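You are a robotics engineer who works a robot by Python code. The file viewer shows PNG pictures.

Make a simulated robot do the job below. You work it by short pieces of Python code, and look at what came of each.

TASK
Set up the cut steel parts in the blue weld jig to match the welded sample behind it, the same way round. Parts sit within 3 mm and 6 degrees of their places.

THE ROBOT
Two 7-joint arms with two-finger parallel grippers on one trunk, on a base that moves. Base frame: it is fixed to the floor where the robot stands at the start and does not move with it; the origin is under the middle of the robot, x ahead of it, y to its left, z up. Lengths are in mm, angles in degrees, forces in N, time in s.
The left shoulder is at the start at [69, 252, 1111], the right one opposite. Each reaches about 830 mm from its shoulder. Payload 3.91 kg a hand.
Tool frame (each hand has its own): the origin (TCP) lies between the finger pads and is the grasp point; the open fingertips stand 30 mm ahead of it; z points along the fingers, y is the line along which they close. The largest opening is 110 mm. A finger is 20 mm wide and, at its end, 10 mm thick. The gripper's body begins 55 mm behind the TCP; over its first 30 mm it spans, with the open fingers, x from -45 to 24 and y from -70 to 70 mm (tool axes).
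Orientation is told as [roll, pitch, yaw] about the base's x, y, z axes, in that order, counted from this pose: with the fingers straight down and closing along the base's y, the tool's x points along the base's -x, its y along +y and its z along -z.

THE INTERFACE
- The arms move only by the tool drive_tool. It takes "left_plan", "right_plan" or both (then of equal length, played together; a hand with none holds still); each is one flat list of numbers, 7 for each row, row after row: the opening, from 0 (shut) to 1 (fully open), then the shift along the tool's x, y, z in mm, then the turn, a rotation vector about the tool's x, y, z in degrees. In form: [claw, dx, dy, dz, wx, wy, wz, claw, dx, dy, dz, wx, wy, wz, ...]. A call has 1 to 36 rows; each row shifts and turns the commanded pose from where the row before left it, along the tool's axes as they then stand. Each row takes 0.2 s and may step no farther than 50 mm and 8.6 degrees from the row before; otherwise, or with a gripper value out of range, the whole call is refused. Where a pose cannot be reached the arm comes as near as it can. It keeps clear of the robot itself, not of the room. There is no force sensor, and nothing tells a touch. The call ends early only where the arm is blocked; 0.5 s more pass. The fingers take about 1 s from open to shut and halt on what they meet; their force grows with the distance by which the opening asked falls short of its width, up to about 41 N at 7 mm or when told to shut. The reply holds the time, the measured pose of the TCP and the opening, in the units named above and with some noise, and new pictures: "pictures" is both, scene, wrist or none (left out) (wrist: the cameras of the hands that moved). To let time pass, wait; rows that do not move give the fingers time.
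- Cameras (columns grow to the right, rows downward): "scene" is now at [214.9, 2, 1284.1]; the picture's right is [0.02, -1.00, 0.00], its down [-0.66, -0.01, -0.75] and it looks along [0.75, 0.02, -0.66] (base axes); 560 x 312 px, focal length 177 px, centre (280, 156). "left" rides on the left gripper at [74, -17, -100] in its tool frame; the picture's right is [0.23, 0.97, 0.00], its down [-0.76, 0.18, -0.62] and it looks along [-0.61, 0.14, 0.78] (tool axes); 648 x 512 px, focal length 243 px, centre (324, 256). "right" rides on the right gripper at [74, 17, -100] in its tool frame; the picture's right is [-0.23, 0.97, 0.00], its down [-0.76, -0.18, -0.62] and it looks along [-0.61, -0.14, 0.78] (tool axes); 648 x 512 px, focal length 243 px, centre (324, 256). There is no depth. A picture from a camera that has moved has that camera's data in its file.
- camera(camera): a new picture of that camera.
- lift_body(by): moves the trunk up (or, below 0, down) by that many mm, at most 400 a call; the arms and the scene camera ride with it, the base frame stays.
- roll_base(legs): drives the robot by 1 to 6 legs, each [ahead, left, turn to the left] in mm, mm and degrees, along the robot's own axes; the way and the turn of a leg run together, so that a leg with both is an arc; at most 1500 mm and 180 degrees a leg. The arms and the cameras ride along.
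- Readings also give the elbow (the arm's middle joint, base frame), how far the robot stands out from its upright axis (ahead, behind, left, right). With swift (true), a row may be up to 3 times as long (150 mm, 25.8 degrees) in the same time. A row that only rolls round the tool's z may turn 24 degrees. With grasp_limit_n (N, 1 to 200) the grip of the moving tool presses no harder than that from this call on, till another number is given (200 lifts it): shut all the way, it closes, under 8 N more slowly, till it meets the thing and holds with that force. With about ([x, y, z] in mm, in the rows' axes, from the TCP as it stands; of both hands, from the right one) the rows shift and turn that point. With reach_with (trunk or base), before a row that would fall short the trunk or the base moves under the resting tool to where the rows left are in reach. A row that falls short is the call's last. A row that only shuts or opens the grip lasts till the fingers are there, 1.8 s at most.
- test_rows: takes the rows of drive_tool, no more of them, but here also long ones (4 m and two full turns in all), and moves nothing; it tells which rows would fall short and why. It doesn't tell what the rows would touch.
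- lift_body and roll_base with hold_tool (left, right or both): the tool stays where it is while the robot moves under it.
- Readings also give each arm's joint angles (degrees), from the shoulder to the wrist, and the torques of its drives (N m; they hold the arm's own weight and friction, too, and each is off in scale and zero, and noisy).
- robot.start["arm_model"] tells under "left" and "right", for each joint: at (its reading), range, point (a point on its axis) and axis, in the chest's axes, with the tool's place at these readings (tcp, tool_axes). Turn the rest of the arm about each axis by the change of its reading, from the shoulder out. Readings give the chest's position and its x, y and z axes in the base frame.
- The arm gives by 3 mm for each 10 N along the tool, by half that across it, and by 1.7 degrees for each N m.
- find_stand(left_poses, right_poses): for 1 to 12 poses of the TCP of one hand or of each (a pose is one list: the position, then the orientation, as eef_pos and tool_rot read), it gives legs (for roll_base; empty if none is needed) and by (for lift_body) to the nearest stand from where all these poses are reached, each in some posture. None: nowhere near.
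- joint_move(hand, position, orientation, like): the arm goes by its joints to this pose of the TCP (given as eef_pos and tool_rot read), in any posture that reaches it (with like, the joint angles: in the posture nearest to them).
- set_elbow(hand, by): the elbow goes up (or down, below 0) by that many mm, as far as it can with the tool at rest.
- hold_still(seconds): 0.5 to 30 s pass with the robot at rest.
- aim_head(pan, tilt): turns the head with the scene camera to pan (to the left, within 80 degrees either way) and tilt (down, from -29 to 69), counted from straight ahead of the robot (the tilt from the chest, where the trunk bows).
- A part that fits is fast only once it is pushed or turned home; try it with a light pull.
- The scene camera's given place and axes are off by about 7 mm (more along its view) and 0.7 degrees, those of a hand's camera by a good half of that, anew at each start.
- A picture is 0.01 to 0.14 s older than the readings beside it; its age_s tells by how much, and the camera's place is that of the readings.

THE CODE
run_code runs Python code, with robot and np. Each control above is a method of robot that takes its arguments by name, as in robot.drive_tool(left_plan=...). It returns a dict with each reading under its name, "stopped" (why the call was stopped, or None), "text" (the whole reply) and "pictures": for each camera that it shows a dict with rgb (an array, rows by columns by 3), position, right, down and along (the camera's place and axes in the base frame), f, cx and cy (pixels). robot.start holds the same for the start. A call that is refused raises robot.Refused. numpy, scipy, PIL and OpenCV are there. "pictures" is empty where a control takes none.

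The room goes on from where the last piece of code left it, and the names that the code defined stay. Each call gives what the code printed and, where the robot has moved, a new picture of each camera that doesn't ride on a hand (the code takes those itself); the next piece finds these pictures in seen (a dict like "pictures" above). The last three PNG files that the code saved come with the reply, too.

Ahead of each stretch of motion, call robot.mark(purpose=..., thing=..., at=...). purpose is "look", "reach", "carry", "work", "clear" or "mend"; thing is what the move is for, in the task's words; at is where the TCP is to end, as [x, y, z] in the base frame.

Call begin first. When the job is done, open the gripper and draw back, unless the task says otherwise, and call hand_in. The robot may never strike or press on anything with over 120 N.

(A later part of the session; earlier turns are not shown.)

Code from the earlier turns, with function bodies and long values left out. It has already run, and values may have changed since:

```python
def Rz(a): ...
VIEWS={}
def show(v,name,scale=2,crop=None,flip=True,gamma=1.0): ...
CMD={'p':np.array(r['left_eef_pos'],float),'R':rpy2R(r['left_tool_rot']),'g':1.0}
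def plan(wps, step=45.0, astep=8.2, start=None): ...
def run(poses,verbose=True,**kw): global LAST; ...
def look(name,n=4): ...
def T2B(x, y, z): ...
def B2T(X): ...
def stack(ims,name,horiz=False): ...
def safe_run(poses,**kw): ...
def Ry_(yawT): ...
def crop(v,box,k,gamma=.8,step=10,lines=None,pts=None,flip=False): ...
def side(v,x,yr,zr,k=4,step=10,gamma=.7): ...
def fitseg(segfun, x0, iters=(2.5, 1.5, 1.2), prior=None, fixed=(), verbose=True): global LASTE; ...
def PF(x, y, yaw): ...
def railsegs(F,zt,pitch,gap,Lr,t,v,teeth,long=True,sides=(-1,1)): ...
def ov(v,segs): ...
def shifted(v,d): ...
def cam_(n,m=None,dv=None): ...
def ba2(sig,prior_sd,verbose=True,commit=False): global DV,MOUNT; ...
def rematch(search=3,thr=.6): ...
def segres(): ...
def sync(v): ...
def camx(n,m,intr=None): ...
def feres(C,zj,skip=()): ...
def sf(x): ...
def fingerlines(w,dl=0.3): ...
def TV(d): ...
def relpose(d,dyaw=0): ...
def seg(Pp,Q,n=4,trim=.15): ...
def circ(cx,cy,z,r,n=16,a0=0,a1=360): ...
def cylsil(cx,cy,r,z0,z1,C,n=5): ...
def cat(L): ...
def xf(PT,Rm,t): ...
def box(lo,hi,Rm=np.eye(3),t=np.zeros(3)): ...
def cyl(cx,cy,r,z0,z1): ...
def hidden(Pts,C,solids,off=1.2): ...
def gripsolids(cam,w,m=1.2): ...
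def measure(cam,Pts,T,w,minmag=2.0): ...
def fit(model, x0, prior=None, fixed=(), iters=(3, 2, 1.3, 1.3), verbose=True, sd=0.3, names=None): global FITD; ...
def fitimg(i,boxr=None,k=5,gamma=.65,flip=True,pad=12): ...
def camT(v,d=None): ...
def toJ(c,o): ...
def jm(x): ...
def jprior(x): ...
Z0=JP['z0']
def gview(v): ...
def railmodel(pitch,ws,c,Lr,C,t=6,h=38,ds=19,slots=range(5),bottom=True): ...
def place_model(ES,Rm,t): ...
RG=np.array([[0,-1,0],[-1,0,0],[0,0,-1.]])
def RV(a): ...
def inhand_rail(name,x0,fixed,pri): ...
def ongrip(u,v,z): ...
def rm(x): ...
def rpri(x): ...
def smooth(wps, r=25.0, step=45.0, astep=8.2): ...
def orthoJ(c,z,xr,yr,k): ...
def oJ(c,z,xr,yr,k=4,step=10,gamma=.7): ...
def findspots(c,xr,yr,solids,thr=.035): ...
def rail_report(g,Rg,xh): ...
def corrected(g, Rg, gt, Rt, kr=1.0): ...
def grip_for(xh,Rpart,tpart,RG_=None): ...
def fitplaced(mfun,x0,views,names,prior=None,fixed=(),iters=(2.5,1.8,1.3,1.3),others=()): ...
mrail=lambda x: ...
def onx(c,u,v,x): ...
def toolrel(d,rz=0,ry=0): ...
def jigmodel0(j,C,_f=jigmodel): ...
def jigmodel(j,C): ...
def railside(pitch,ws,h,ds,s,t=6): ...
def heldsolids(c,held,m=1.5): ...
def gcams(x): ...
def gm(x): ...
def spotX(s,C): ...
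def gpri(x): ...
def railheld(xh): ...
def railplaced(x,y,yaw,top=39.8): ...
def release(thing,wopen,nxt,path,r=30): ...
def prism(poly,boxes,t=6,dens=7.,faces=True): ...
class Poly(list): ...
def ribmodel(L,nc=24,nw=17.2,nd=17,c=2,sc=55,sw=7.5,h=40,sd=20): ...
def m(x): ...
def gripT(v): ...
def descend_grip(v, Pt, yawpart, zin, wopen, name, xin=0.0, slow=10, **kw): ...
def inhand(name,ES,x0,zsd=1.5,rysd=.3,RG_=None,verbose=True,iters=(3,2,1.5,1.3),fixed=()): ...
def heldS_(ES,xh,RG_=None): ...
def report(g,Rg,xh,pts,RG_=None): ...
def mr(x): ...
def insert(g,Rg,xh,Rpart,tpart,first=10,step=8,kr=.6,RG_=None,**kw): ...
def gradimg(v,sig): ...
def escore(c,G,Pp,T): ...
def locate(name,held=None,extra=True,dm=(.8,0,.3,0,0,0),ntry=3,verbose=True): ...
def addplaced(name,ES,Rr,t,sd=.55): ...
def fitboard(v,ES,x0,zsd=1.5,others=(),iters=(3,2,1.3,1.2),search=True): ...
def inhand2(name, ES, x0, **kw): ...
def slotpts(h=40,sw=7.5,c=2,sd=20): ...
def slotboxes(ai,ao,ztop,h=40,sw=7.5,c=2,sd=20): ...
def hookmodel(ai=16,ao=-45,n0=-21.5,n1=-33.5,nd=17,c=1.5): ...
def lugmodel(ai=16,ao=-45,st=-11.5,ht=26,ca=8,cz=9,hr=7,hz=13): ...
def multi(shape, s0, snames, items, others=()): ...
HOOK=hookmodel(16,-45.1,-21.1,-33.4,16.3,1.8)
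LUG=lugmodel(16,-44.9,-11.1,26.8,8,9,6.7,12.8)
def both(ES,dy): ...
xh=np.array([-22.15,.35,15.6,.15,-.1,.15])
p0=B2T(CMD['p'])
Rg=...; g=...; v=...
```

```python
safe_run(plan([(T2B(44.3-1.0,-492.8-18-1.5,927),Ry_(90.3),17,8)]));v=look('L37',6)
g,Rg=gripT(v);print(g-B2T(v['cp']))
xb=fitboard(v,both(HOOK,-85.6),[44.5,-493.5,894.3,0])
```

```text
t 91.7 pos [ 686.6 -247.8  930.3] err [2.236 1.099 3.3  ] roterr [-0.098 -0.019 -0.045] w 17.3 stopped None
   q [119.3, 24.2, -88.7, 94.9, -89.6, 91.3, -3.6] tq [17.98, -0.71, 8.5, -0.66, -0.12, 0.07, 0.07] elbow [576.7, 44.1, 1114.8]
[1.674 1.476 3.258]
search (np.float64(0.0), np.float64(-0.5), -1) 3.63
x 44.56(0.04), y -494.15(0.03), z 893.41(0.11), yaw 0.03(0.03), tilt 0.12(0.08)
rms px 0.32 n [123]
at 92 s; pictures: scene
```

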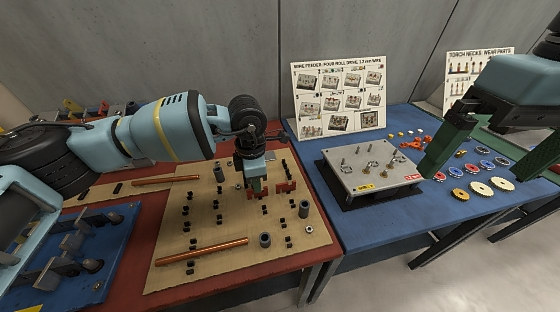

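```python
v=descend_grip(VIEWS['L37'],xb[:3],90+xb[3],10.5,13.5,'L38',xin=-18,slow=10)
assert 4.8<v['w']<6.5
xa=inhand2('L38',both(HOOK,-85.6),[-18,.35,10.5,.2,0,0.1],zsd=1,rysd=.2)
xa=inhand('L38',HOOK,[xa[0],.35,xa[2],.2,xa[4],0],zsd=.3,rysd=.2)
p0=B2T(CMD['p'])
robot.mark(purpose='carry',thing='first red hook',at=list(map(float,T2B(73,-42,Z0+50))))
safe_run(smooth([(T2B(p0[0],p0[1],988),None,0,28),(T2B(70,-70,988),Ry_(176),0),(T2B(69.5,-42.5,Z0+50+50.5),Ry_(180),0,18)],r=30));v=look('L39',6)
x_=inhand('L39',HOOK,xa,zsd=.3,rysd=.3);xh=(xa+x_)/2
g,Rg=locate('L39',heldS_(HOOK,xh),dm=(1,1.2,0.5,0,-.2,0));report(g,Rg,xh,[(0,0,-40),(0,0,0)])
fitimg(0,(60,0,600,310),2.6).save('a.png')
```

```text
part in grip [-16.7    0.28  36.84] move [  0.05  -1.32 -26.34] dyaw -0.34
t 93.1 pos [ 683.9 -250.2  903.8] err [-0.758 -0.016  3.138] roterr [-0.215  0.062 -0.204] w 5.4 stopped None
   q [116.9, 23.8, -90.1, 94.6, -91.9, 89.1, -4.1] tq [17.98, 0.04, 9.29, -0.17, -0.08, 0.11, 0.0] elbow [579.9, 39.1, 1096.8]
x -19.06(0.04), y 1.14(0.08), z 10.41(0.11), rx 0.46(0.09), ry -0.43(0.10), rz -0.85(0.05)
rms px 0.38 n [79]
x -18.96(0.13), y 0.39(0.12), z 10.17(0.25), rx 0.01(0.15), ry -0.58(0.13), rz 0.28(0.16)
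rms px 0.32 n [42]
t 96.7 pos [624.7 219.7 964.7] err [ 0.552  1.938 -1.405] roterr [-0.197 -0.036 -0.345] w 5.4 stopped None
   q [117.8, 87.6, -81.9, 101.1, -88.5, 97.0, 28.6] tq [8.53, 0.26, 9.59, -0.35, -0.15, 0.21, 0.09] elbow [324.4, 286.6, 1116.9]
x -19.04(0.12), y 0.45(0.13), z 10.06(0.27), rx 0.20(0.16), ry -0.72(0.14), rz 0.13(0.16)
rms px 0.32 n [37]
scores [4.5, 4.5, 4.5]
L39 d [ 1.84  1.8   0.08  0.03 -0.08  0.03] sd [0.17 0.13 0.11 0.03 0.05 0.02] edges 447 rms 0.77 spots 0 rms px None
   grip [ 72.67 -39.85 966.72] rpy [  0.26   0.11 179.74] | cmd [ 69.5 -42.5 966.1] [  0.   0. 180.] | read [ 70.4 -40.7 964.7]
  part point (0, 0, -40) [ 53.31 -40.32  50.97]
  part point (0, 0, 0) [ 53.68 -40.22  90.97]
at 97 s; pictures: scene, a.png
```

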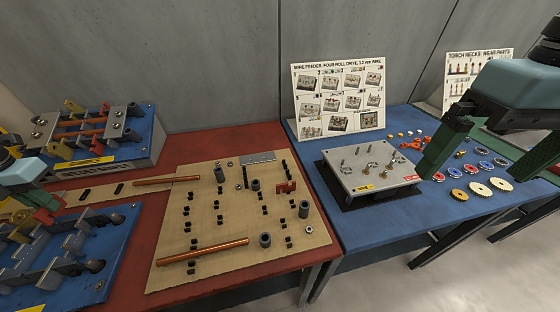

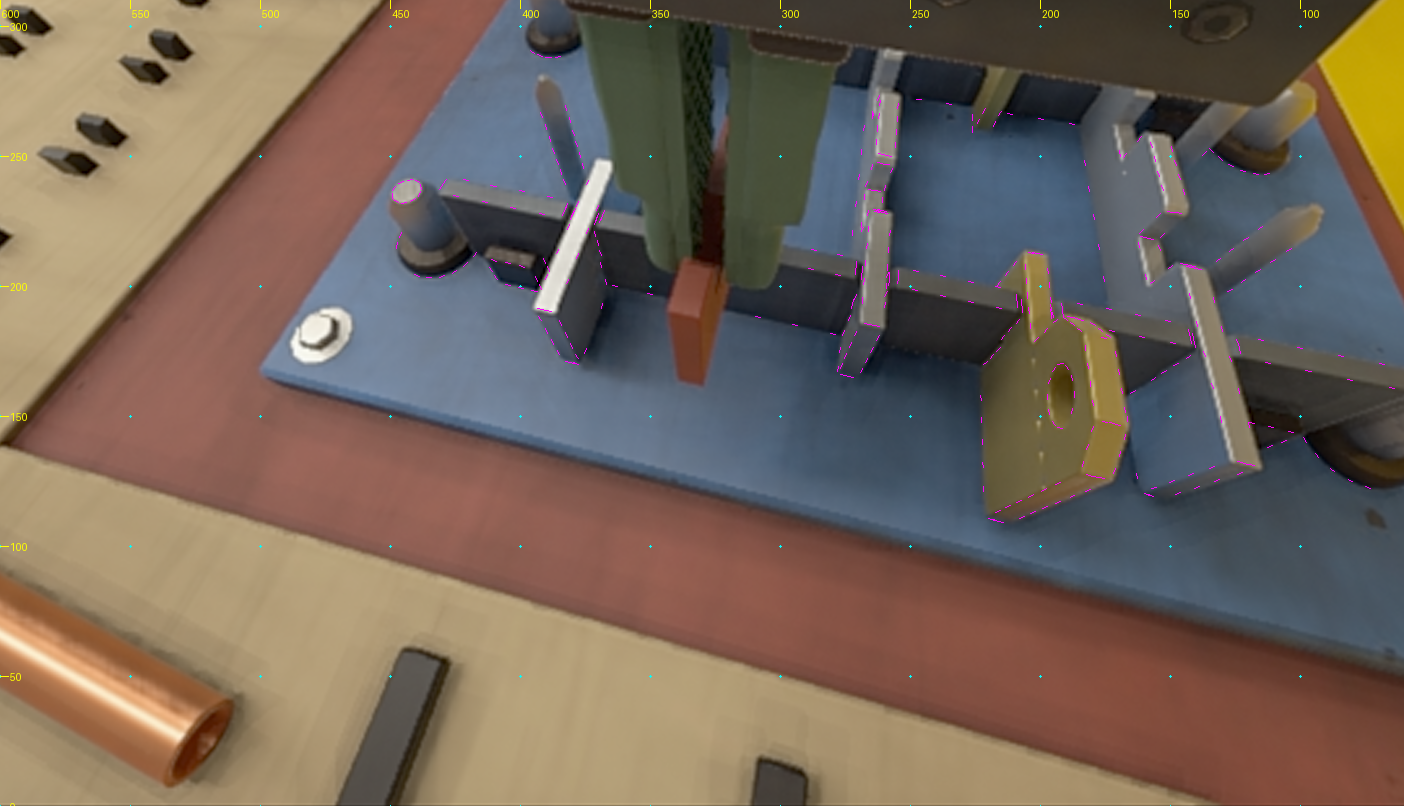

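```python
def seat2(name1,name2,ES,xh,g,Rg,Rpart,xy,dm,half=25.5,ztop=39.0):
    insert(g,Rg,xh,Rpart,[xy[0],xy[1],Z0+40+half],first=9,step=9);look(name1,4)
    g,Rg=locate(name1,heldS_(ES,xh),dm=dm);report(g,Rg,xh,[(0,0,-40)])
    t=g+Rg@xh[:3]
    if np.hypot(t[0]-xy[0],t[1]-xy[1])>2.6: print('too far off, stop');return g,Rg
    insert(g,Rg,xh,Rpart,[xy[0],xy[1],Z0+ztop],first=4,step=7.5,kr=.4);look(name2,4)
    g,Rg=locate(name2,heldS_(ES,xh),dm=dm);report(g,Rg,xh,[(0,0,-40),(0,0,0)]);return g,Rg
xh=np.array([-19.0,.38,10.2,.15,-.35,.1])
g,Rg=seat2('L40','L41',HOOK,xh,g,Rg,Rz(90),(54.85,-42.15),(1.2,1.2,0.5,0,-.2,0))
show(VIEWS['L41'],'a.png',2.2,(120,0,520,310),gamma=.75)
```

```text
move [  1.14  -1.9  -25.33] turn [ 0.06 -0.14  0.21]
t 97.7 pos [626.9 216.4 940.5] err [ 1.285  0.302 -0.273] roterr [-0.169  0.012 -0.059] w 5.4 stopped None
   q [115.1, 87.5, -83.2, 101.4, -89.4, 93.0, 29.5] tq [8.97, 1.16, 8.9, -0.59, 0.01, 0.11, -0.06] elbow [327.0, 287.5, 1115.9]
scores [4.32, 4.32, 4.29]
L40 d [ 1.53 -0.17  0.73  0.11 -0.09 -0.03] sd [0.21 0.12 0.13 0.03 0.08 0.02] edges 354 rms 0.82 spots 0 rms px None
   grip [ 74.49 -43.4  942.3 ] rpy [   0.06    0.05 -179.77] | cmd [ 70.64 -44.4  940.77] [  -0.06    0.14 -179.79] | read [ 72.  -44.3 940.5]
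  part point (0, 0, -40) [ 55.29 -43.81  26.48]
move [ -0.67   1.71 -27.44] turn [-0.03 -0.12 -0.05]
t 99.0 pos [626.6 217.2 913.3] err [ 1.954 -0.457 -0.034] roterr [-0.378 -0.313 -0.011] w 5.4 stopped None
   q [112.1, 88.0, -84.8, 101.7, -90.5, 88.1, 29.3] tq [8.37, 1.15, 9.09, -0.69, -0.07, -0.01, -0.03] elbow [326.0, 289.3, 1115.0]
scores [4.47, 4.46, 4.38]
L41 d [ 1.83  1.07  0.96 -0.04 -0.02  0.03] sd [0.18 0.12 0.13 0.03 0.09 0.03] edges 266 rms 0.77 spots 0 rms px None
   grip [ 73.58 -41.9  914.94] rpy [   0.36    0.41 -179.7 ] | cmd [ 69.97 -42.69 913.33] [  -0.03    0.26 -179.84] | read [ 71.8 -43.5 913.3]
  part point (0, 0, -40) [ 54.7  -42.59  -1.  ]
  part point (0, 0, 0) [ 54.66 -42.45  39.  ]
at 99 s; pictures: scene, a.png
```

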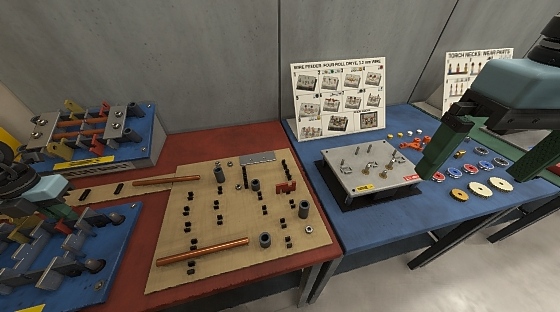

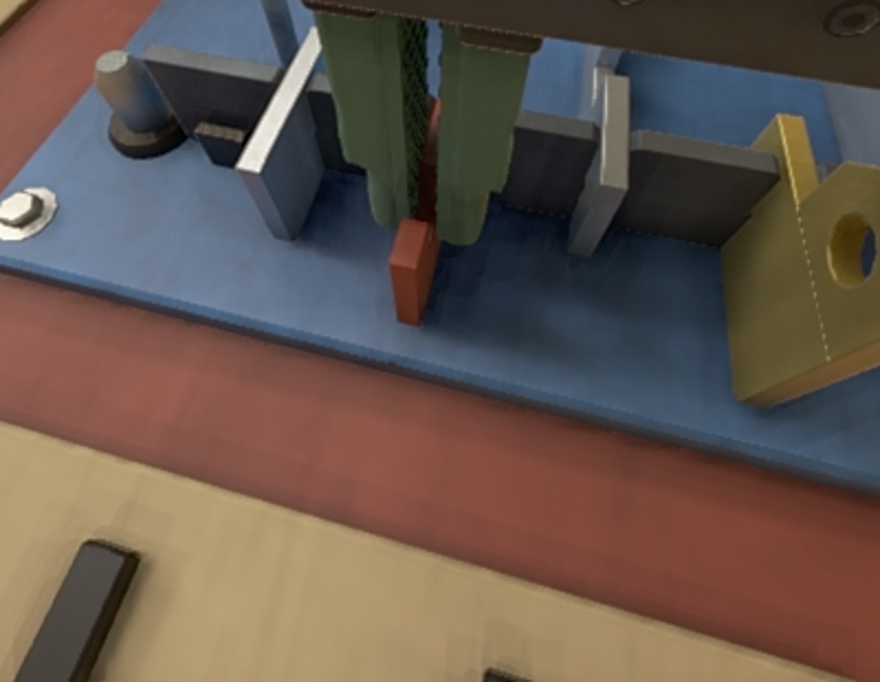

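```python
addplaced('hookF',HOOK,Rz(90.2),[54.8,-42.4,Z0+39.8],sd=.8)
p0=B2T(CMD['p'])
release('first red hook',18,'second red hook',[(T2B(p0[0],p0[1],980),None,18,30),(T2B(43.5,-590,975),Ry_(90.3),18),(T2B(43.5,-598.5,932),Ry_(90.3),18,14)])
v=look('L42',6);g,Rg=gripT(v);print(g-B2T(v['cp']))
xb=fitboard(v,HOOK,[44.7,-579.6,894.3,0],zsd=.8);fitimg(0,(100,0,520,300),2.6).save('a.png')
```

```text
t 103.7 pos [ 700.9 -333.   935. ] err [0.565 0.607 3.   ] roterr [-0.552 -0.309 -0.143] w 18.4 stopped None
   q [116.5, 9.3, -84.7, 79.1, -93.3, 93.8, -4.9] tq [19.14, -0.72, 8.38, 0.18, -0.05, 0.09, 0.08] elbow [587.8, -44.8, 1105.4]
[0.658 2.512 1.915]
search (np.float64(-1.0), np.float64(1.5), -1) 3.57
x 43.76(0.05), y -578.02(0.14), z 893.18(0.32), yaw -0.07(0.09), tilt 0.18(0.10)
rms px 0.31 n [78]
at 104 s; pictures: scene, a.png
```

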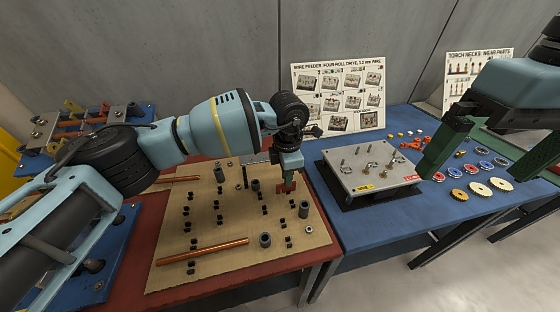

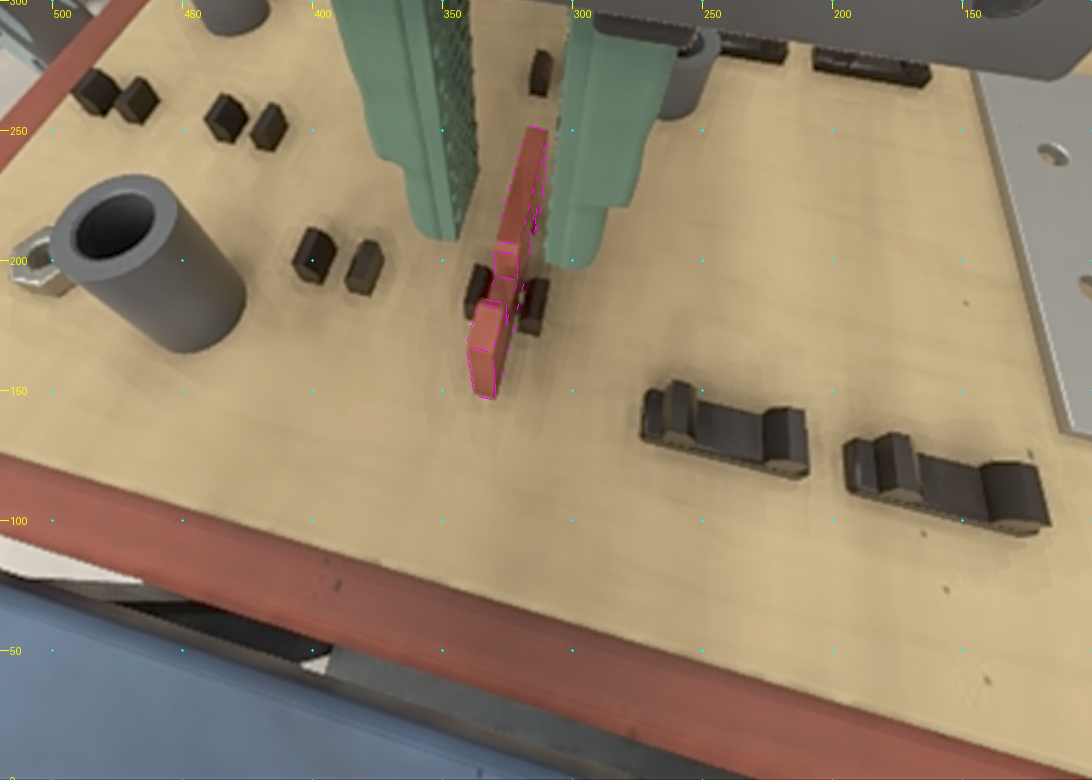

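```python
v=descend_grip(VIEWS['L42'],xb[:3],90+xb[3],10.5,14.5,'L43',xin=-18,slow=10)
assert 4.8<v['w']<6.5
xa=inhand2('L43',HOOK,[-18,.35,10.3,.2,-.2,0.1],zsd=.6,rysd=.2)
p0=B2T(CMD['p'])
robot.mark(purpose='carry',thing='second red hook',at=list(map(float,T2B(-73,-42,Z0+50))))
safe_run(smooth([(T2B(p0[0],p0[1],988),None,0,28),(T2B(-72,-55,988),Ry_(2),0),(T2B(-74.5,-43.5,Z0+48+50),Ry_(0),0,10)],r=30));v=look('L44',6)
x_=inhand('L44',HOOK,xa,zsd=.3,rysd=.3);xh=(xa+x_)/2
g,Rg=locate('L44',heldS_(HOOK,xh),dm=(-1.5,0,0.5,0.1,.1,0));report(g,Rg,xh,[(0,0,-40),(0,0,0)])
fitimg(0,(60,0,600,310),2.6).save('a.png')
```

```text
part in grip [-18.23   0.35  40.62] move [  0.02   0.03 -30.12] dyaw -0.33
t 105.5 pos [ 700.7 -332.2  905.6] err [0.348 1.369 3.716] roterr [-0.161 -0.233 -0.214] w 5.5 stopped None
   q [114.0, 8.9, -86.5, 78.6, -95.3, 91.6, -5.3] tq [19.56, -0.22, 8.17, 0.64, 0.02, 0.16, 0.0] elbow [590.2, -46.7, 1086.9]
x -19.09(0.19), y 0.47(0.13), z 11.05(0.37), rx 0.30(0.15), ry -0.54(0.15), rz 0.19(0.16)
rms px 0.29 n [38]
t 109.6 pos [483.8 190.4 963.7] err [ 1.037 -0.027  0.095] roterr [-0.259 -0.251 -0.145] w 5.5 stopped None
   q [113.6, 110.9, -78.3, 129.6, -84.1, 93.9, -145.7] tq [1.04, 1.55, 8.47, -1.14, 0.0, 0.24, 0.0] elbow [190.9, 287.2, 1128.5]
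x -19.01(0.13), y 0.26(0.12), z 10.97(0.26), rx 0.11(0.16), ry -0.73(0.16), rz 0.27(0.15)
rms px 0.3 n [38]
scores [4.69, 4.69, 4.69]
L44 d [-1.2   0.01  0.25  0.17  0.27  0.14] sd [0.17 0.14 0.1  0.03 0.05 0.02] edges 451 rms 0.72 spots 20 rms px 0.2
   grip [-72.76 -42.54 964.  ] rpy [-0.08 -0.05 -0.01] | cmd [-74.5 -43.5 963.6] [0. 0. 0.] | read [-73.5 -43.7 963.7]
  part point (0, 0, -40) [-53.23 -42.39  47.4 ]
  part point (0, 0, 0) [-53.7  -42.19  87.4 ]
at 110 s; pictures: scene, a.png
```

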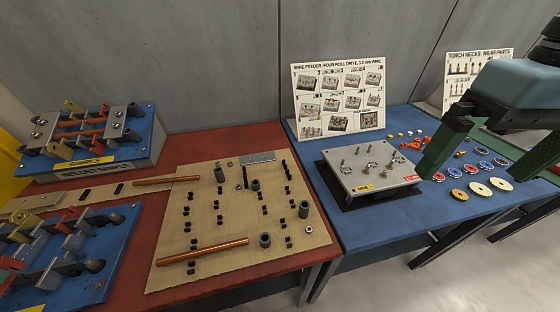

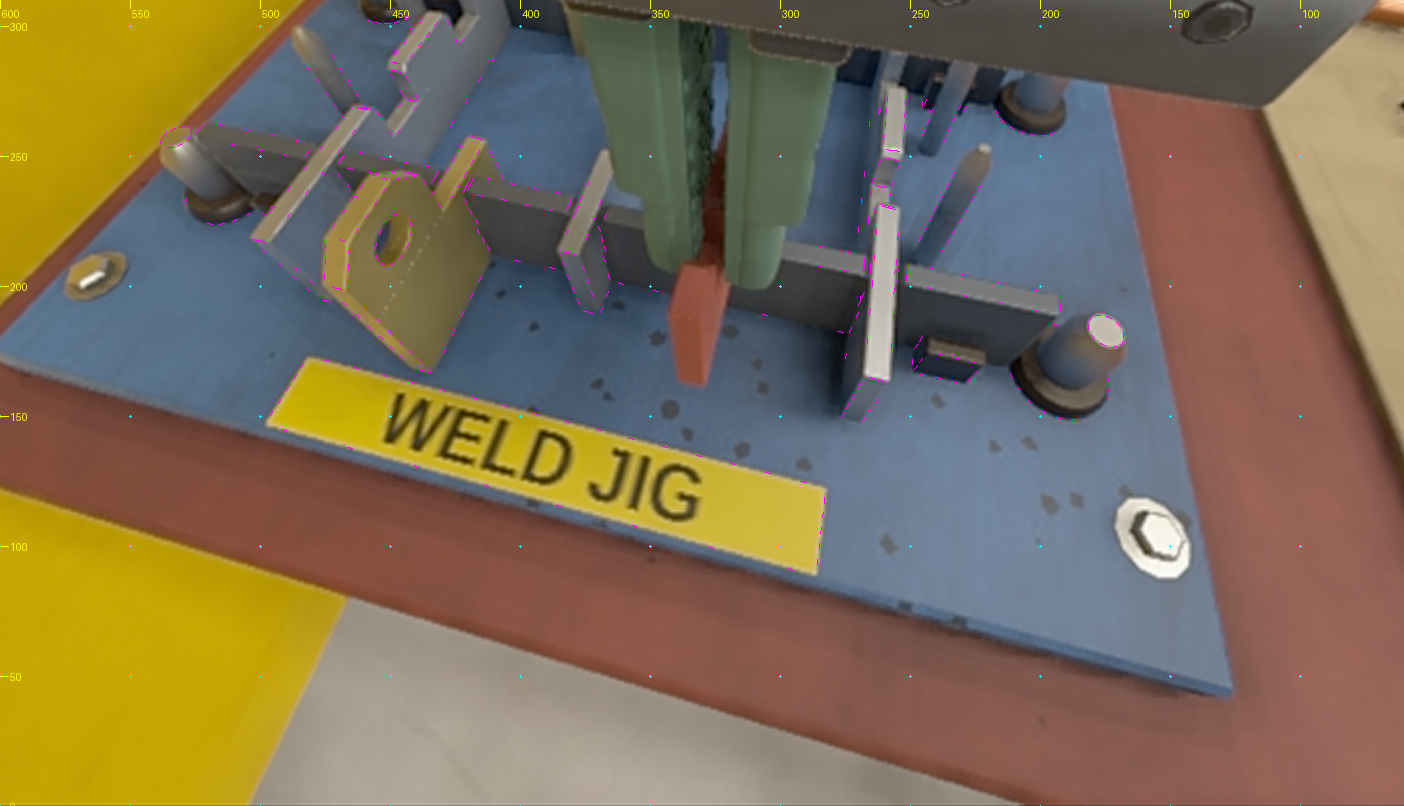

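```python
xh=np.array([-18.9,.37,10.6,.15,-.4,.15])
insert(g,Rg,xh,Rz(-90),[-54.6,-42.4,Z0+39.2],first=10,step=8.5,kr=.4);v=look('L45',6)
g,Rg=locate('L45',heldS_(HOOK,xh),dm=(-1.5,0,0.3,0.1,.1,0));report(g,Rg,xh,[(0,0,-40),(0,0,0)])
show(v,'a.png',2.2,(120,0,520,310),gamma=.75)
stack([oJ(camT(VIEWS[n]),863,(-100,-50),(-480,-240),5) for n in ('L16','L4')]+[oJ(camT(VIEWS[n]),863,(150,215),(-350,-110),5) for n in ('L1','L28')],'b.png')
```

```text
move [ -0.72  -0.25 -48.56] turn [0.09 0.18 0.06]
t 111.2 pos [483.4 190.7 915.9] err [1.295 0.652 0.851] roterr [-0.315 -0.445 -0.11 ] w 5.5 stopped None
   q [110.9, 111.2, -85.6, 130.2, -89.6, 85.6, -145.7] tq [0.59, 2.68, 7.41, -0.43, -0.14, 0.19, 0.02] elbow [188.7, 288.1, 1127.6]
scores [4.43, 4.43, 4.43]
L45 d [-0.68  0.4   1.27  0.09  0.26  0.03] sd [0.15 0.09 0.09 0.02 0.06 0.02] edges 309 rms 0.72 spots 16 rms px 0.28
   grip [-72.92 -42.65 915.8 ] rpy [-0.07 -0.02  0.04] | cmd [-75.22 -43.75 915.05] [0.09 0.18 0.07] | read [-73.8 -43.3 915.9]
  part point (0, 0, -40) [-53.72 -42.43  -0.39]
  part point (0, 0, 0) [-54.02 -42.28  39.6 ]
at 111 s; pictures: scene, a.png, b.png
```

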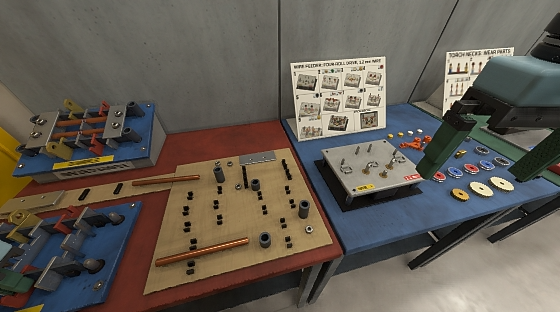

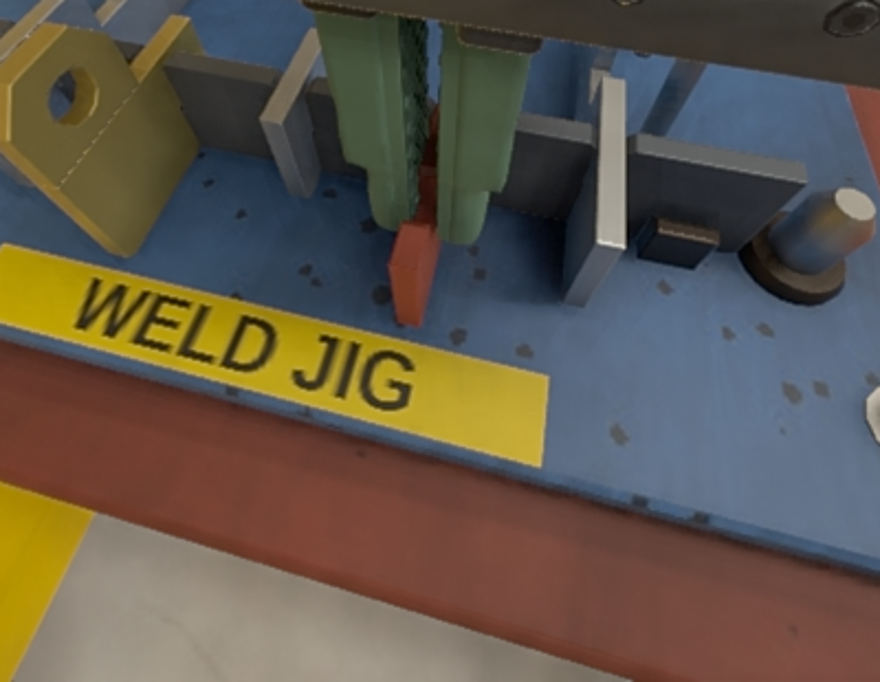

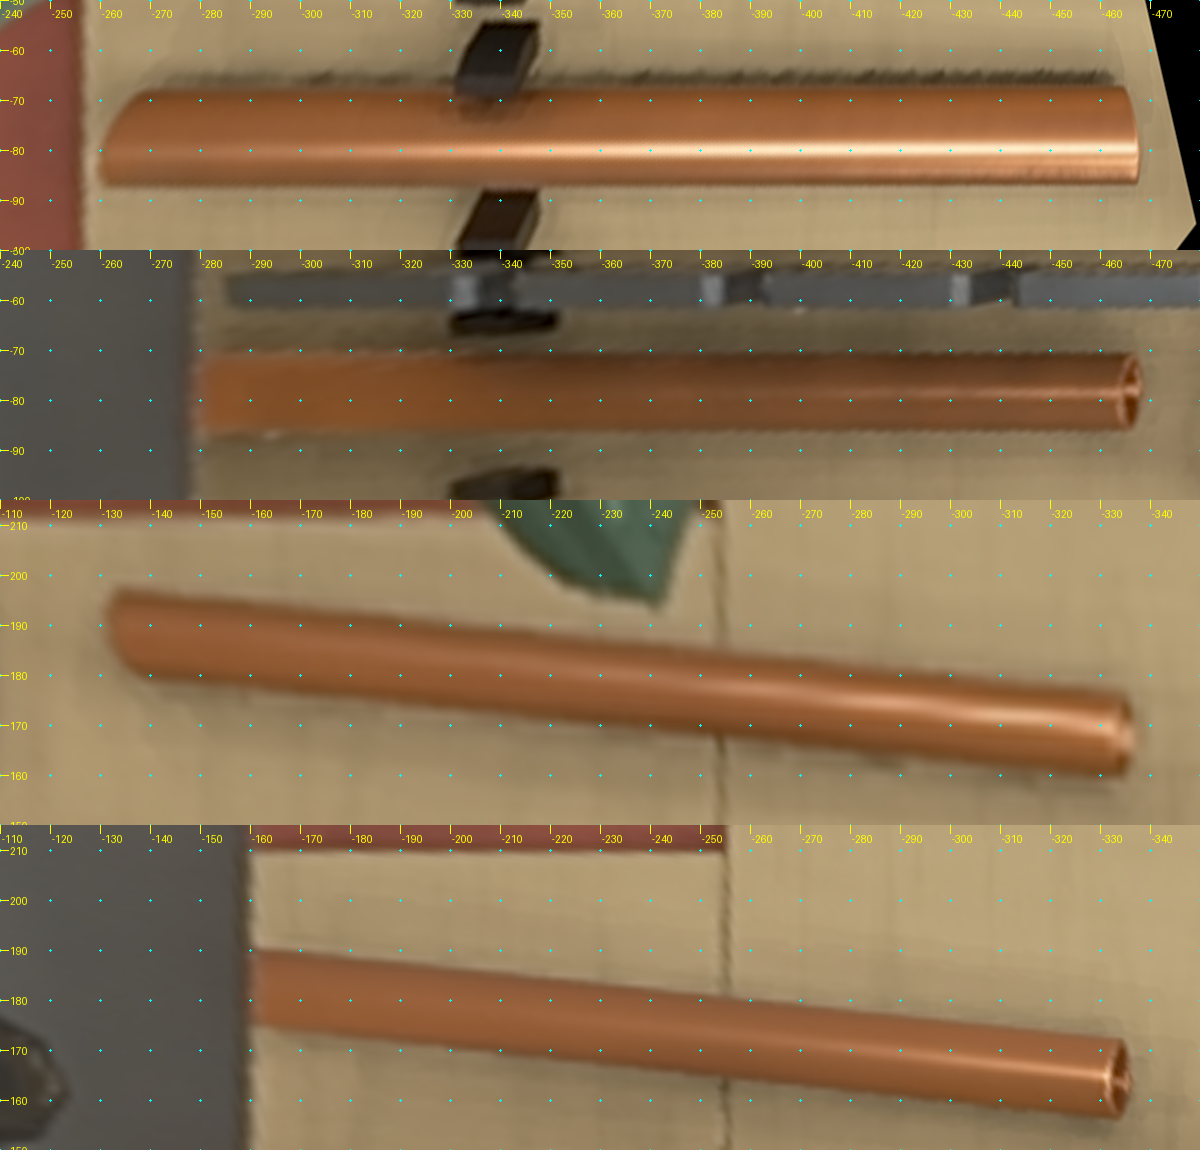

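```python
addplaced('hookN',HOOK,Rz(-90),[-54.1,-42.4,Z0+39.8],sd=.8)
def tubeE(C,L,r,ri,inner=True):
    # own frame: axis along y; C camera in that frame
    d=np.hypot(C[0],C[2]);b=np.arctan2(C[2],C[0]);t=np.arccos(r/d);E=[]
    for s in (-1,1):
        x,z=r*np.cos(b+s*t),r*np.sin(b+s*t);E.append(seg((x,-L/2,z),(x,L/2,z),24,.02))
    for e in (-1,1):
        a=b+np.linspace(-1,1,9)*(t-.35);E.append((np.stack([r*np.cos(a),np.full(9,e*L/2),r*np.sin(a)],1),np.stack([-np.sin(a),0*a,np.cos(a)],1)))
        a=b+np.pi+np.linspace(-1,1,7)*(t-.35);y=e*L/2 if e*C[1]>L/2 else 0  # far arc shows only when the camera is past the end
        E.append((np.stack([r*np.cos(a),np.full(7,y),r*np.sin(a)],1),np.stack([-np.sin(a),0*a,np.cos(a)],1)))
    return cat(E),[box((-r*.68,-L/2+.8,-r*.68),(r*.68,L/2-.8,r*.68)),box((-r*.68,-L/2+.8,-r*.68),(r*.68,L/2-.8,r*.68),RV([0,45,0]))]
def tubeat(c,Rr,t,L=200,r=8):
    return place_model(tubeE(Rr.T@(c['position']-t),L,r,6),Rr,t)
for n,x0 in (('L16',[-77.5,-366.5,863.4,0,200,8]),('L20',[-78,-366.5,862.6,0,200,8]),('L1',[177.5,-235,863,-5.7,200,8]),('L32',[174,-233,862,-5.7,200,8])):
    c=camT(VIEWS[n]);gs=gripsolids(c,VIEWS[n]['w'],.6)
    def m(x):
        E,S=tubeat(c,Rz(x[3]),x[:3],x[4],x[5]);return [(c,E,S+gs)]
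    x=fit(m,x0,lambda x:np.array([(x[2]-x0[2])/.1,(x[4]-200)/5]),names='x y z yaw L r'.split(),iters=(4,3,2,1.3))
    if n=='L16': i1=fitimg(0,None,4)
    if n=='L1': i2=fitimg(0,None,6)
stack([i1,i2],'a.png',True)
```

```text
x -76.83(0.09), y -366.16(0.08), z 863.40(0.10), yaw 0.26(0.04), L 198.89(0.20), r 7.93(0.03)
rms px 0.25 n [65]
x -77.78(0.07), y -367.94(0.21), z 862.60(0.10), yaw -0.07(0.05), L 195.01(0.43), r 7.79(0.04)
rms px 0.25 n [50]
x 177.90(0.10), y -236.50(0.16), z 863.00(0.10), yaw -5.93(0.07), L 200.39(0.32), r 7.86(0.07)
rms px 0.28 n [74]
x 174.41(0.41), y -234.07(2.49), z 862.00(0.10), yaw -5.73(0.23), L 200.00(5.00), r 7.79(0.07)
rms px 0.34 n [29]
at 111 s; pictures: a.png
```

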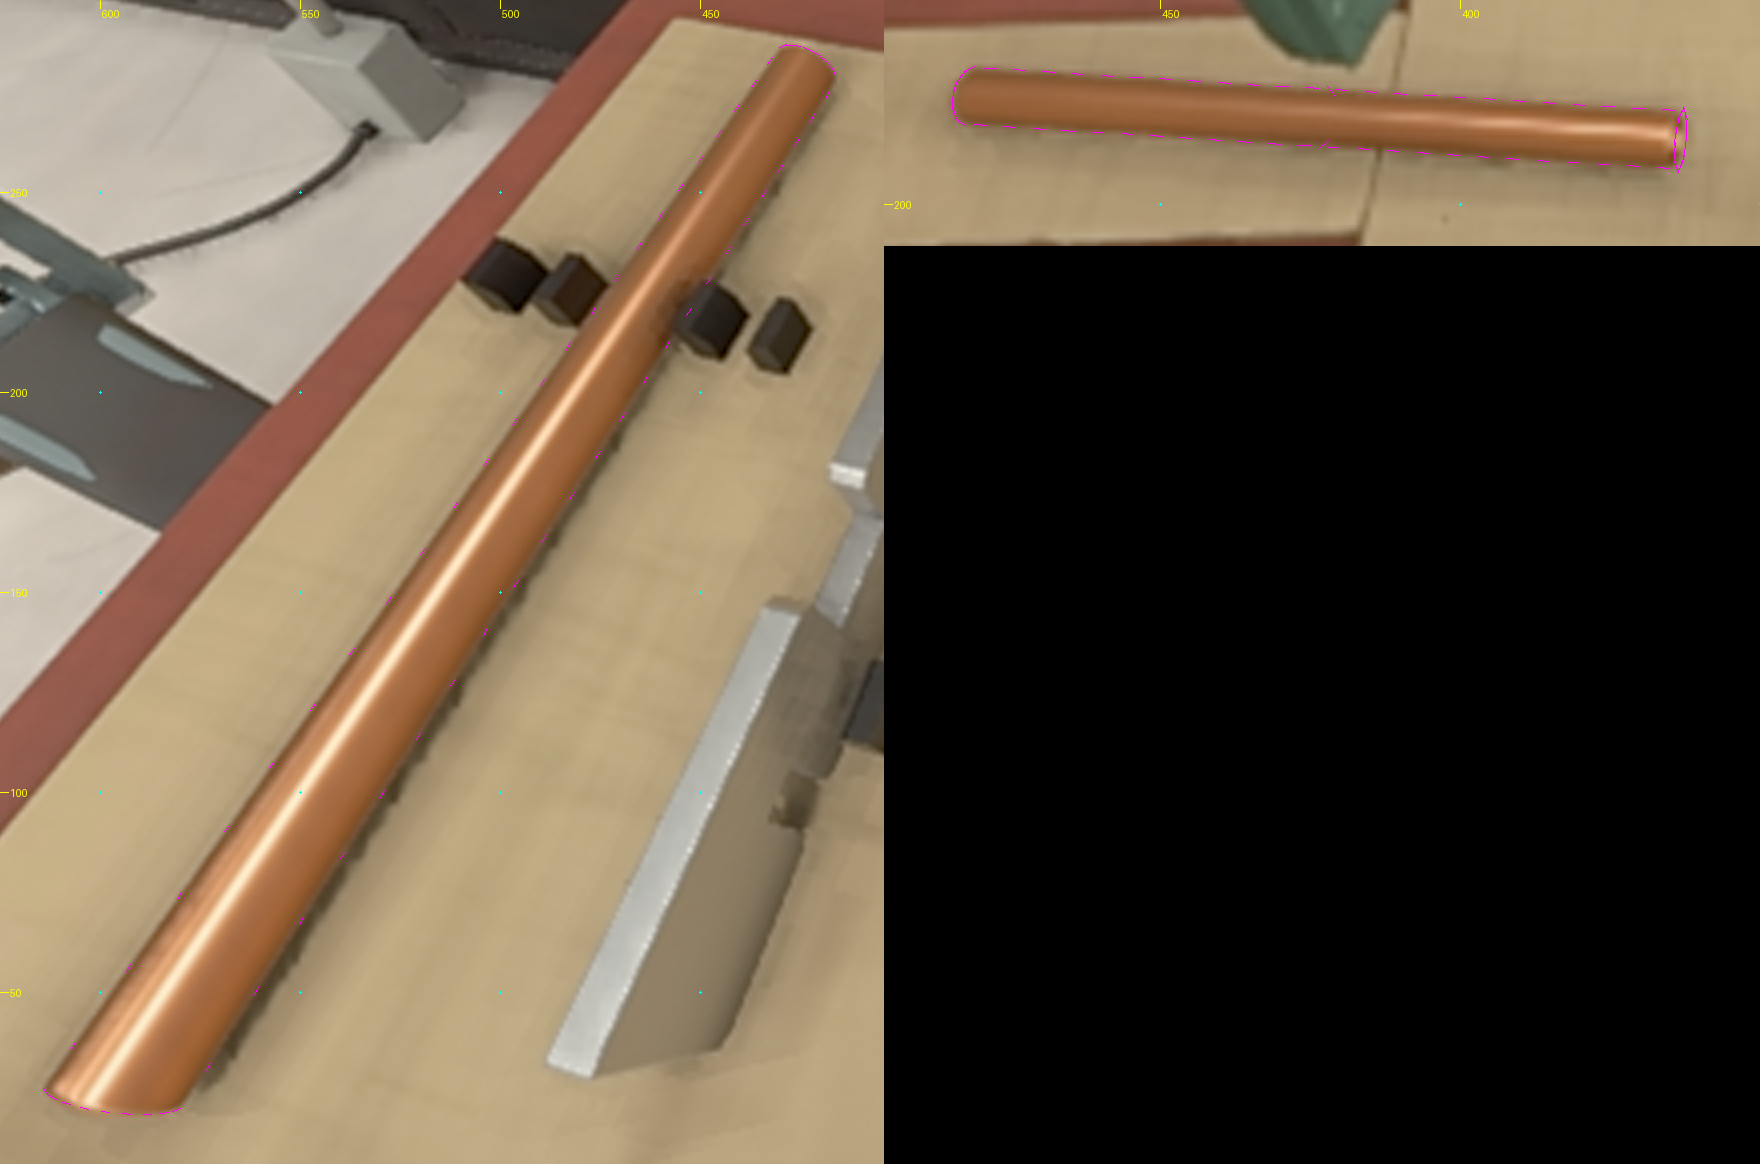

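```python
p0=B2T(CMD['p'])
release('second red hook',18,'first copper tube',[(T2B(p0[0],p0[1],975),None,20,30),(T2B(-79,-378,965),Ry_(90.3),30),(T2B(-79,-387.5,915),Ry_(90.3),30,16)])
v=look('L46',6);g,Rg=gripT(v);print(g-B2T(v['cp']))
def fittube(v,x0,zsd=.8):
    c=camT(v);gs=gripsolids(c,v['w'],.6)
    def m(x):
        E,S=tubeat(c,Rz(x[3]),x[:3],199.6,7.9);return [(c,E,S+gs)]
    return fit(m,x0,lambda x:np.array([(x[2]-x0[2])/zsd]),names='x y z yaw'.split(),iters=(5,3,2,1.3))
xb=fittube(v,[-77.8,-366,862.5,0]);fitimg(0,(200,0,480,300),3).save('a.png')
```

```text
t 115.5 pos [ 542.1 -148.1  916.1] err [0.809 0.488 1.1  ] roterr [-0.355 -0.272 -0.044] w 30.5 stopped None
   q [110.7, 46.4, -82.9, 134.1, -93.4, 94.4, 12.8] tq [12.87, 0.42, 7.68, -0.04, -0.05, 0.11, 0.04] elbow [519.7, 159.7, 1083.3]
[ 0.292 -0.159  1.315]
x -78.38(0.07), y -366.65(0.05), z 862.15(0.51), yaw -0.02(0.04)
rms px 0.28 n [46]
at 116 s; pictures: scene, a.png
```

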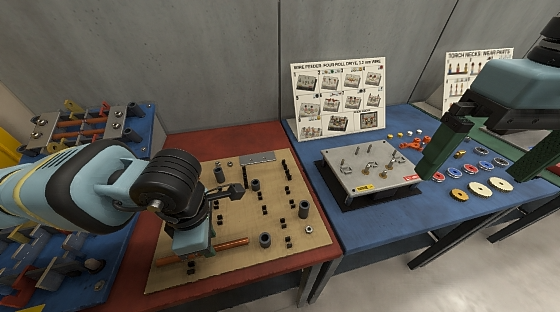

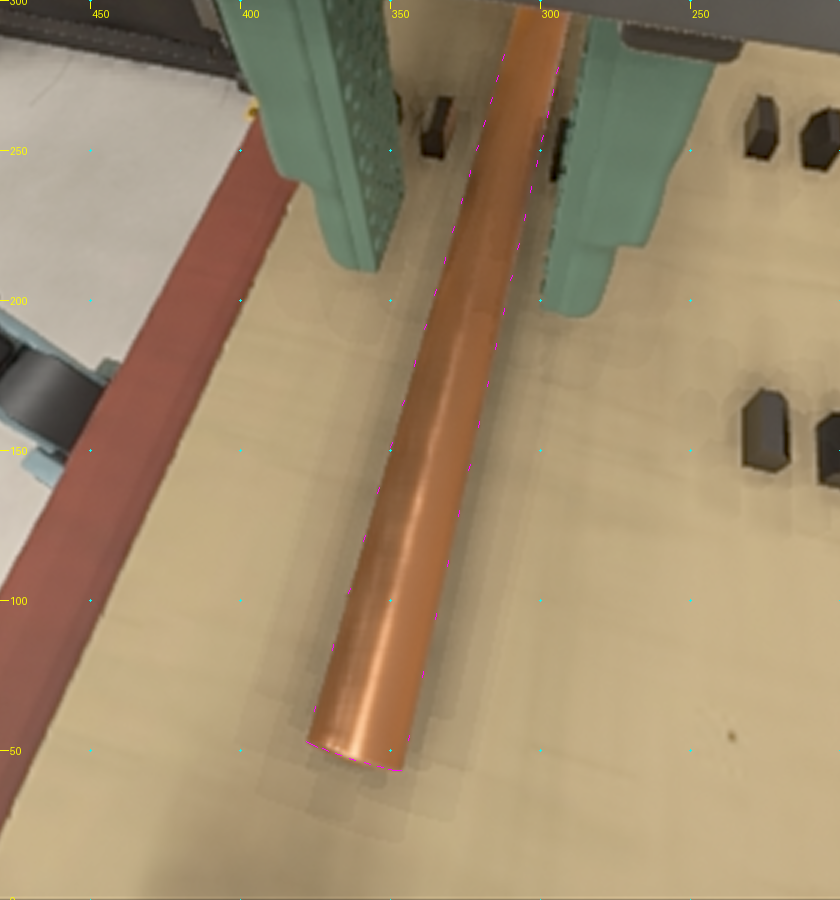

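```python
v=descend_grip(VIEWS['L46'],xb[:3],90+xb[3],24.5,26,'L47',xin=-21.3,slow=9)
assert 13<v['w']<17
def inhand_tube(name,x0,rysd=.3,zsd=.7):
    c=gview(VIEWS[name]);gs=gripsolids(c,VIEWS[name]['w'],.3);x0=np.array(x0,float)
    def m(x):
        E,S=tubeat(c,RV(x[3:6])@RG,x[:3],199.6,7.9);return [(c,E,S+gs)]
    return fit(m,x0,lambda x:np.array([(x[2]-x0[2])/zsd,(x[4]-x0[4])/rysd,x[5]/.2]),fixed=(3,),names='x y z rx ry rz'.split(),iters=(5,3,2,1.3))
TUBE=(None,[box((-8,-100,-8),(8,100,8))])
def tubeS(xh): 
    Rr=RV(xh[3:6])@RG;return [box((-8,-100,-8),(8,100,8),Rr,xh[:3])]
xa=inhand_tube('L47',[-21.3,.35,24.5,0,0,0]);i1=fitimg(0,(280,0,420,270),3)
p0=B2T(CMD['p'])
robot.mark(purpose='carry',thing='first copper tube',at=list(map(float,T2B(-24,-21,Z0+55.5))))
safe_run(smooth([(T2B(p0[0],p0[1],980),None,0,28),(T2B(-27.5,-30,980),Ry_(90),0),(T2B(-27.5,-22.5,965),Ry_(90),0,8)],r=30));v=look('L48',6)
xh=inhand_tube('L48',xa,rysd=1,zsd=.4);i2=fitimg(0,(280,0,420,270),3)
g,Rg=locate('L48',tubeS(xh),dm=(1,0,0.3,-.1,0,0));report(g,Rg,xh,[(0,-100,0),(0,0,0),(0,100,0)])
stack([i1,i2,fitimg(0,(160,0,520,300),2.7)],'a.png',True)
```

```text
part in grip [-21.23  -0.22  54.07] move [  0.71  -0.19 -29.57] dyaw -0.4
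t 117.0 pos [ 543.  -149.6  886.4] err [ 0.98  -0.954  0.969] roterr [-0.143 -0.331 -0.148] w 15.0 stopped None
   q [107.3, 46.5, -85.3, 133.5, -98.4, 92.5, 11.6] tq [12.57, 0.31, 7.6, 0.38, 0.02, 0.09, -0.03] elbow [519.1, 158.3, 1069.7]
x -20.90(0.05), y 0.56(0.10), z 25.54(0.47), rx 0.00(0.00), ry -0.33(0.26), rz -0.26(0.07)
rms px 0.23 n [30]
t 120.3 pos [527.  219.4 965.2] err [ 1.874 -0.273  0.2  ] roterr [-0.375 -0.171 -0.144] w 15.0 stopped None
   q [112.5, 104.7, -77.2, 118.8, -85.1, 94.8, -60.3] tq [2.69, 1.21, 8.35, -0.55, -0.2, 0.1, 0.05] elbow [225.0, 293.7, 1124.4]
x -20.89(0.04), y 0.59(0.09), z 25.31(0.36), rx 0.00(0.00), ry 0.26(0.40), rz -0.26(0.08)
rms px 0.27 n [29]
scores [4.88, 4.88, 4.88]
L48 d [ 0.69 -0.34  0.65 -0.07  0.11 -0.05] sd [0.13 0.14 0.07 0.05 0.04 0.01] edges 519 rms 0.72 spots 10 rms px 0.21
   grip [-24.37 -23.12 965.79] rpy [-0.19  0.32 89.84] | cmd [-27.5 -22.5 965. ] [ 0.  0. 90.] | read [-25.7 -23.1 965.2]
  part point (0, -100, 0) [ -24.64 -102.37   75.76]
  part point (0, 0, 0) [-24.81  -2.37  74.75]
  part point (0, 100, 0) [-24.99  97.62  73.75]
at 120 s; pictures: scene, a.png
```

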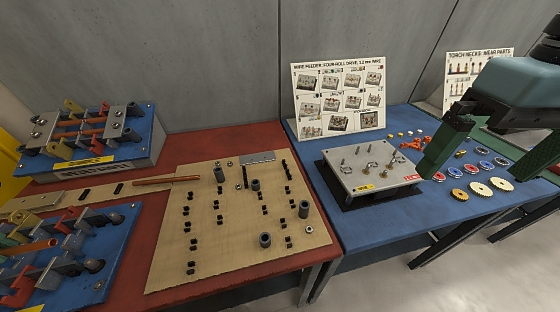

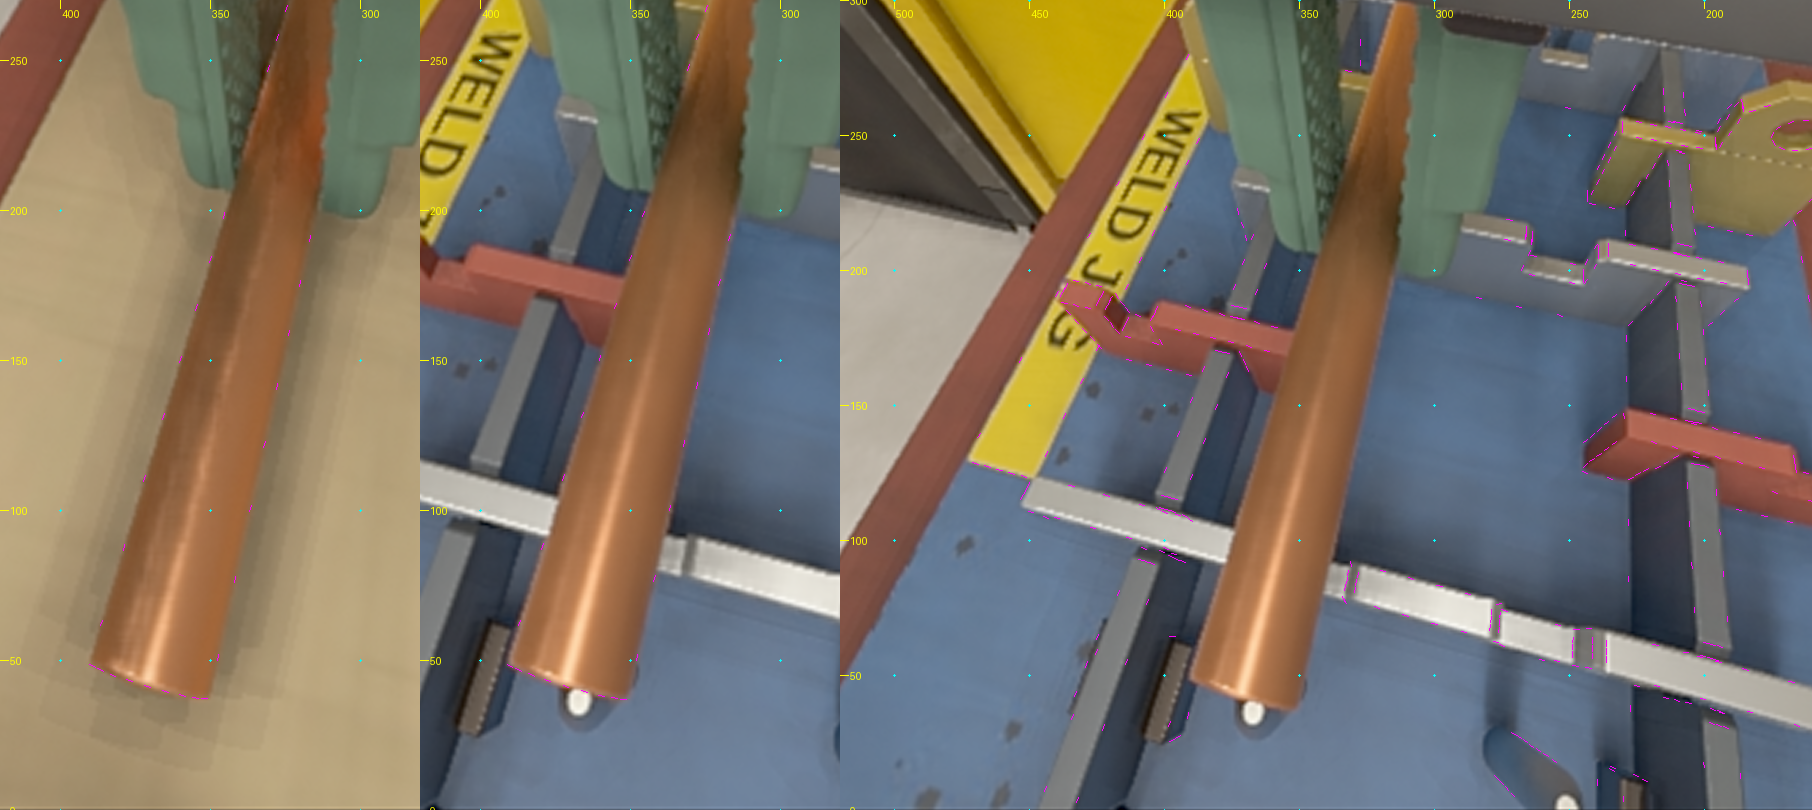

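```python
xh=np.array([-20.9,.55,25.3,0,0,-.2])
insert(g,Rg,xh,Rz(.2),[-23.9,0,Z0+70.5],first=2,step=5);v=look('L49',6)
g,Rg=locate('L49',tubeS(xh),dm=(1,0,0.3,-.1,0,0));report(g,Rg,xh,[(0,-99.8,0),(0,0,0),(0,99.8,0)])
crop(v,(330,10,410,80),8,flip=True,step=50).save('a.png')
```

```text
move [ 0.96  2.28 -4.33] turn [0.19 0.12 0.1 ]
t 120.9 pos [527.1 221.7 961.3] err [ 1.446 -0.388  0.635] roterr [-0.541 -0.32  -0.241] w 15.0 stopped None
   q [112.1, 104.8, -77.7, 118.5, -85.5, 94.0, -60.8] tq [2.37, 2.32, 8.54, -1.02, -0.11, 0.13, 0.02] elbow [227.6, 294.8, 1125.5]
scores [4.93, 4.93, 4.93]
L49 d [ 0.16 -0.    0.28 -0.1  -0.04 -0.1 ] sd [0.12 0.13 0.07 0.05 0.03 0.01] edges 542 rms 0.75 spots 10 rms px 0.2
   grip [-23.56 -20.72 961.35] rpy [-0.16  0.38 89.84] | cmd [-26.54 -20.22 960.67] [ 0.12 -0.19 90.1 ] | read [-25.2 -20.9 961.3]
  part point (0, -99.8, 0) [-23.91 -99.79  70.98]
  part point (0, 0, 0) [-23.98   0.01  70.31]
  part point (0, 99.8, 0) [-24.06  99.8   69.64]
at 121 s; pictures: scene, a.png
```

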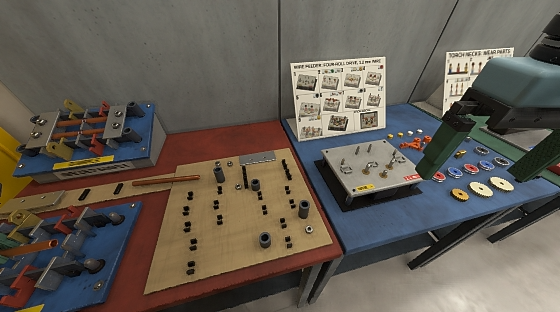

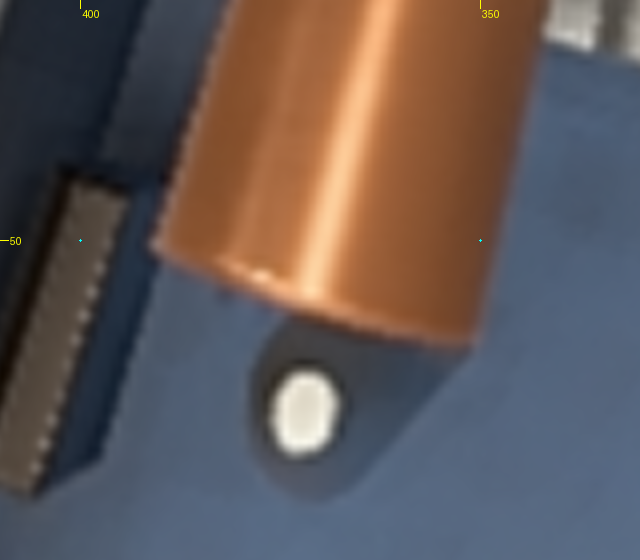

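```python
insert(g,Rg,xh,Rz(.15),[-23.9,0,Z0+30.3],first=8,step=6.5,kr=.5);v=look('L50',6)
x_=inhand_tube('L50',xh,rysd=1,zsd=.4)
g,Rg=locate('L50',tubeS(xh),dm=(1,0,0.3,-.1,0,0));report(g,Rg,xh,[(0,-99.8,0),(0,0,0),(0,99.8,0)])
show(v,'a.png',2.6,(120,0,520,310),gamma=.75)
```

```text
move [  0.14  -0.09 -40.08] turn [0.19 0.08 0.05]
t 122.6 pos [525.9 222.4 921.1] err [0.093 0.376 0.511] roterr [-0.261 -0.144 -0.294] w 15.0 stopped None
   q [108.4, 105.0, -81.9, 119.0, -88.7, 87.0, -60.6] tq [3.09, 2.39, 7.91, -1.34, 0.1, 0.27, -0.01] elbow [224.8, 291.0, 1125.0]
x -20.89(0.05), y 0.47(0.10), z 25.21(0.37), rx 0.00(0.00), ry -0.32(0.42), rz -0.16(0.08)
rms px 0.3 n [28]
scores [4.59, 4.59, 4.59]
L50 d [ 0.41  0.33  0.04 -0.17  0.1  -0.01] sd [0.07 0.09 0.06 0.04 0.03 0.01] edges 411 rms 0.83 spots 9 rms px 0.22
   grip [-24.12 -20.21 921.81] rpy [ 0.16 -0.08 89.98] | cmd [-26.4  -20.31 920.59] [ 0.19 -0.38 90.15] | read [-26.2 -20.  921.1]
  part point (0, -99.8, 0) [-24.42 -99.07  30.79]
  part point (0, 0, 0) [-24.73   0.73  30.93]
  part point (0, 99.8, 0) [-25.04 100.53  31.08]
at 123 s; pictures: scene, a.png
```

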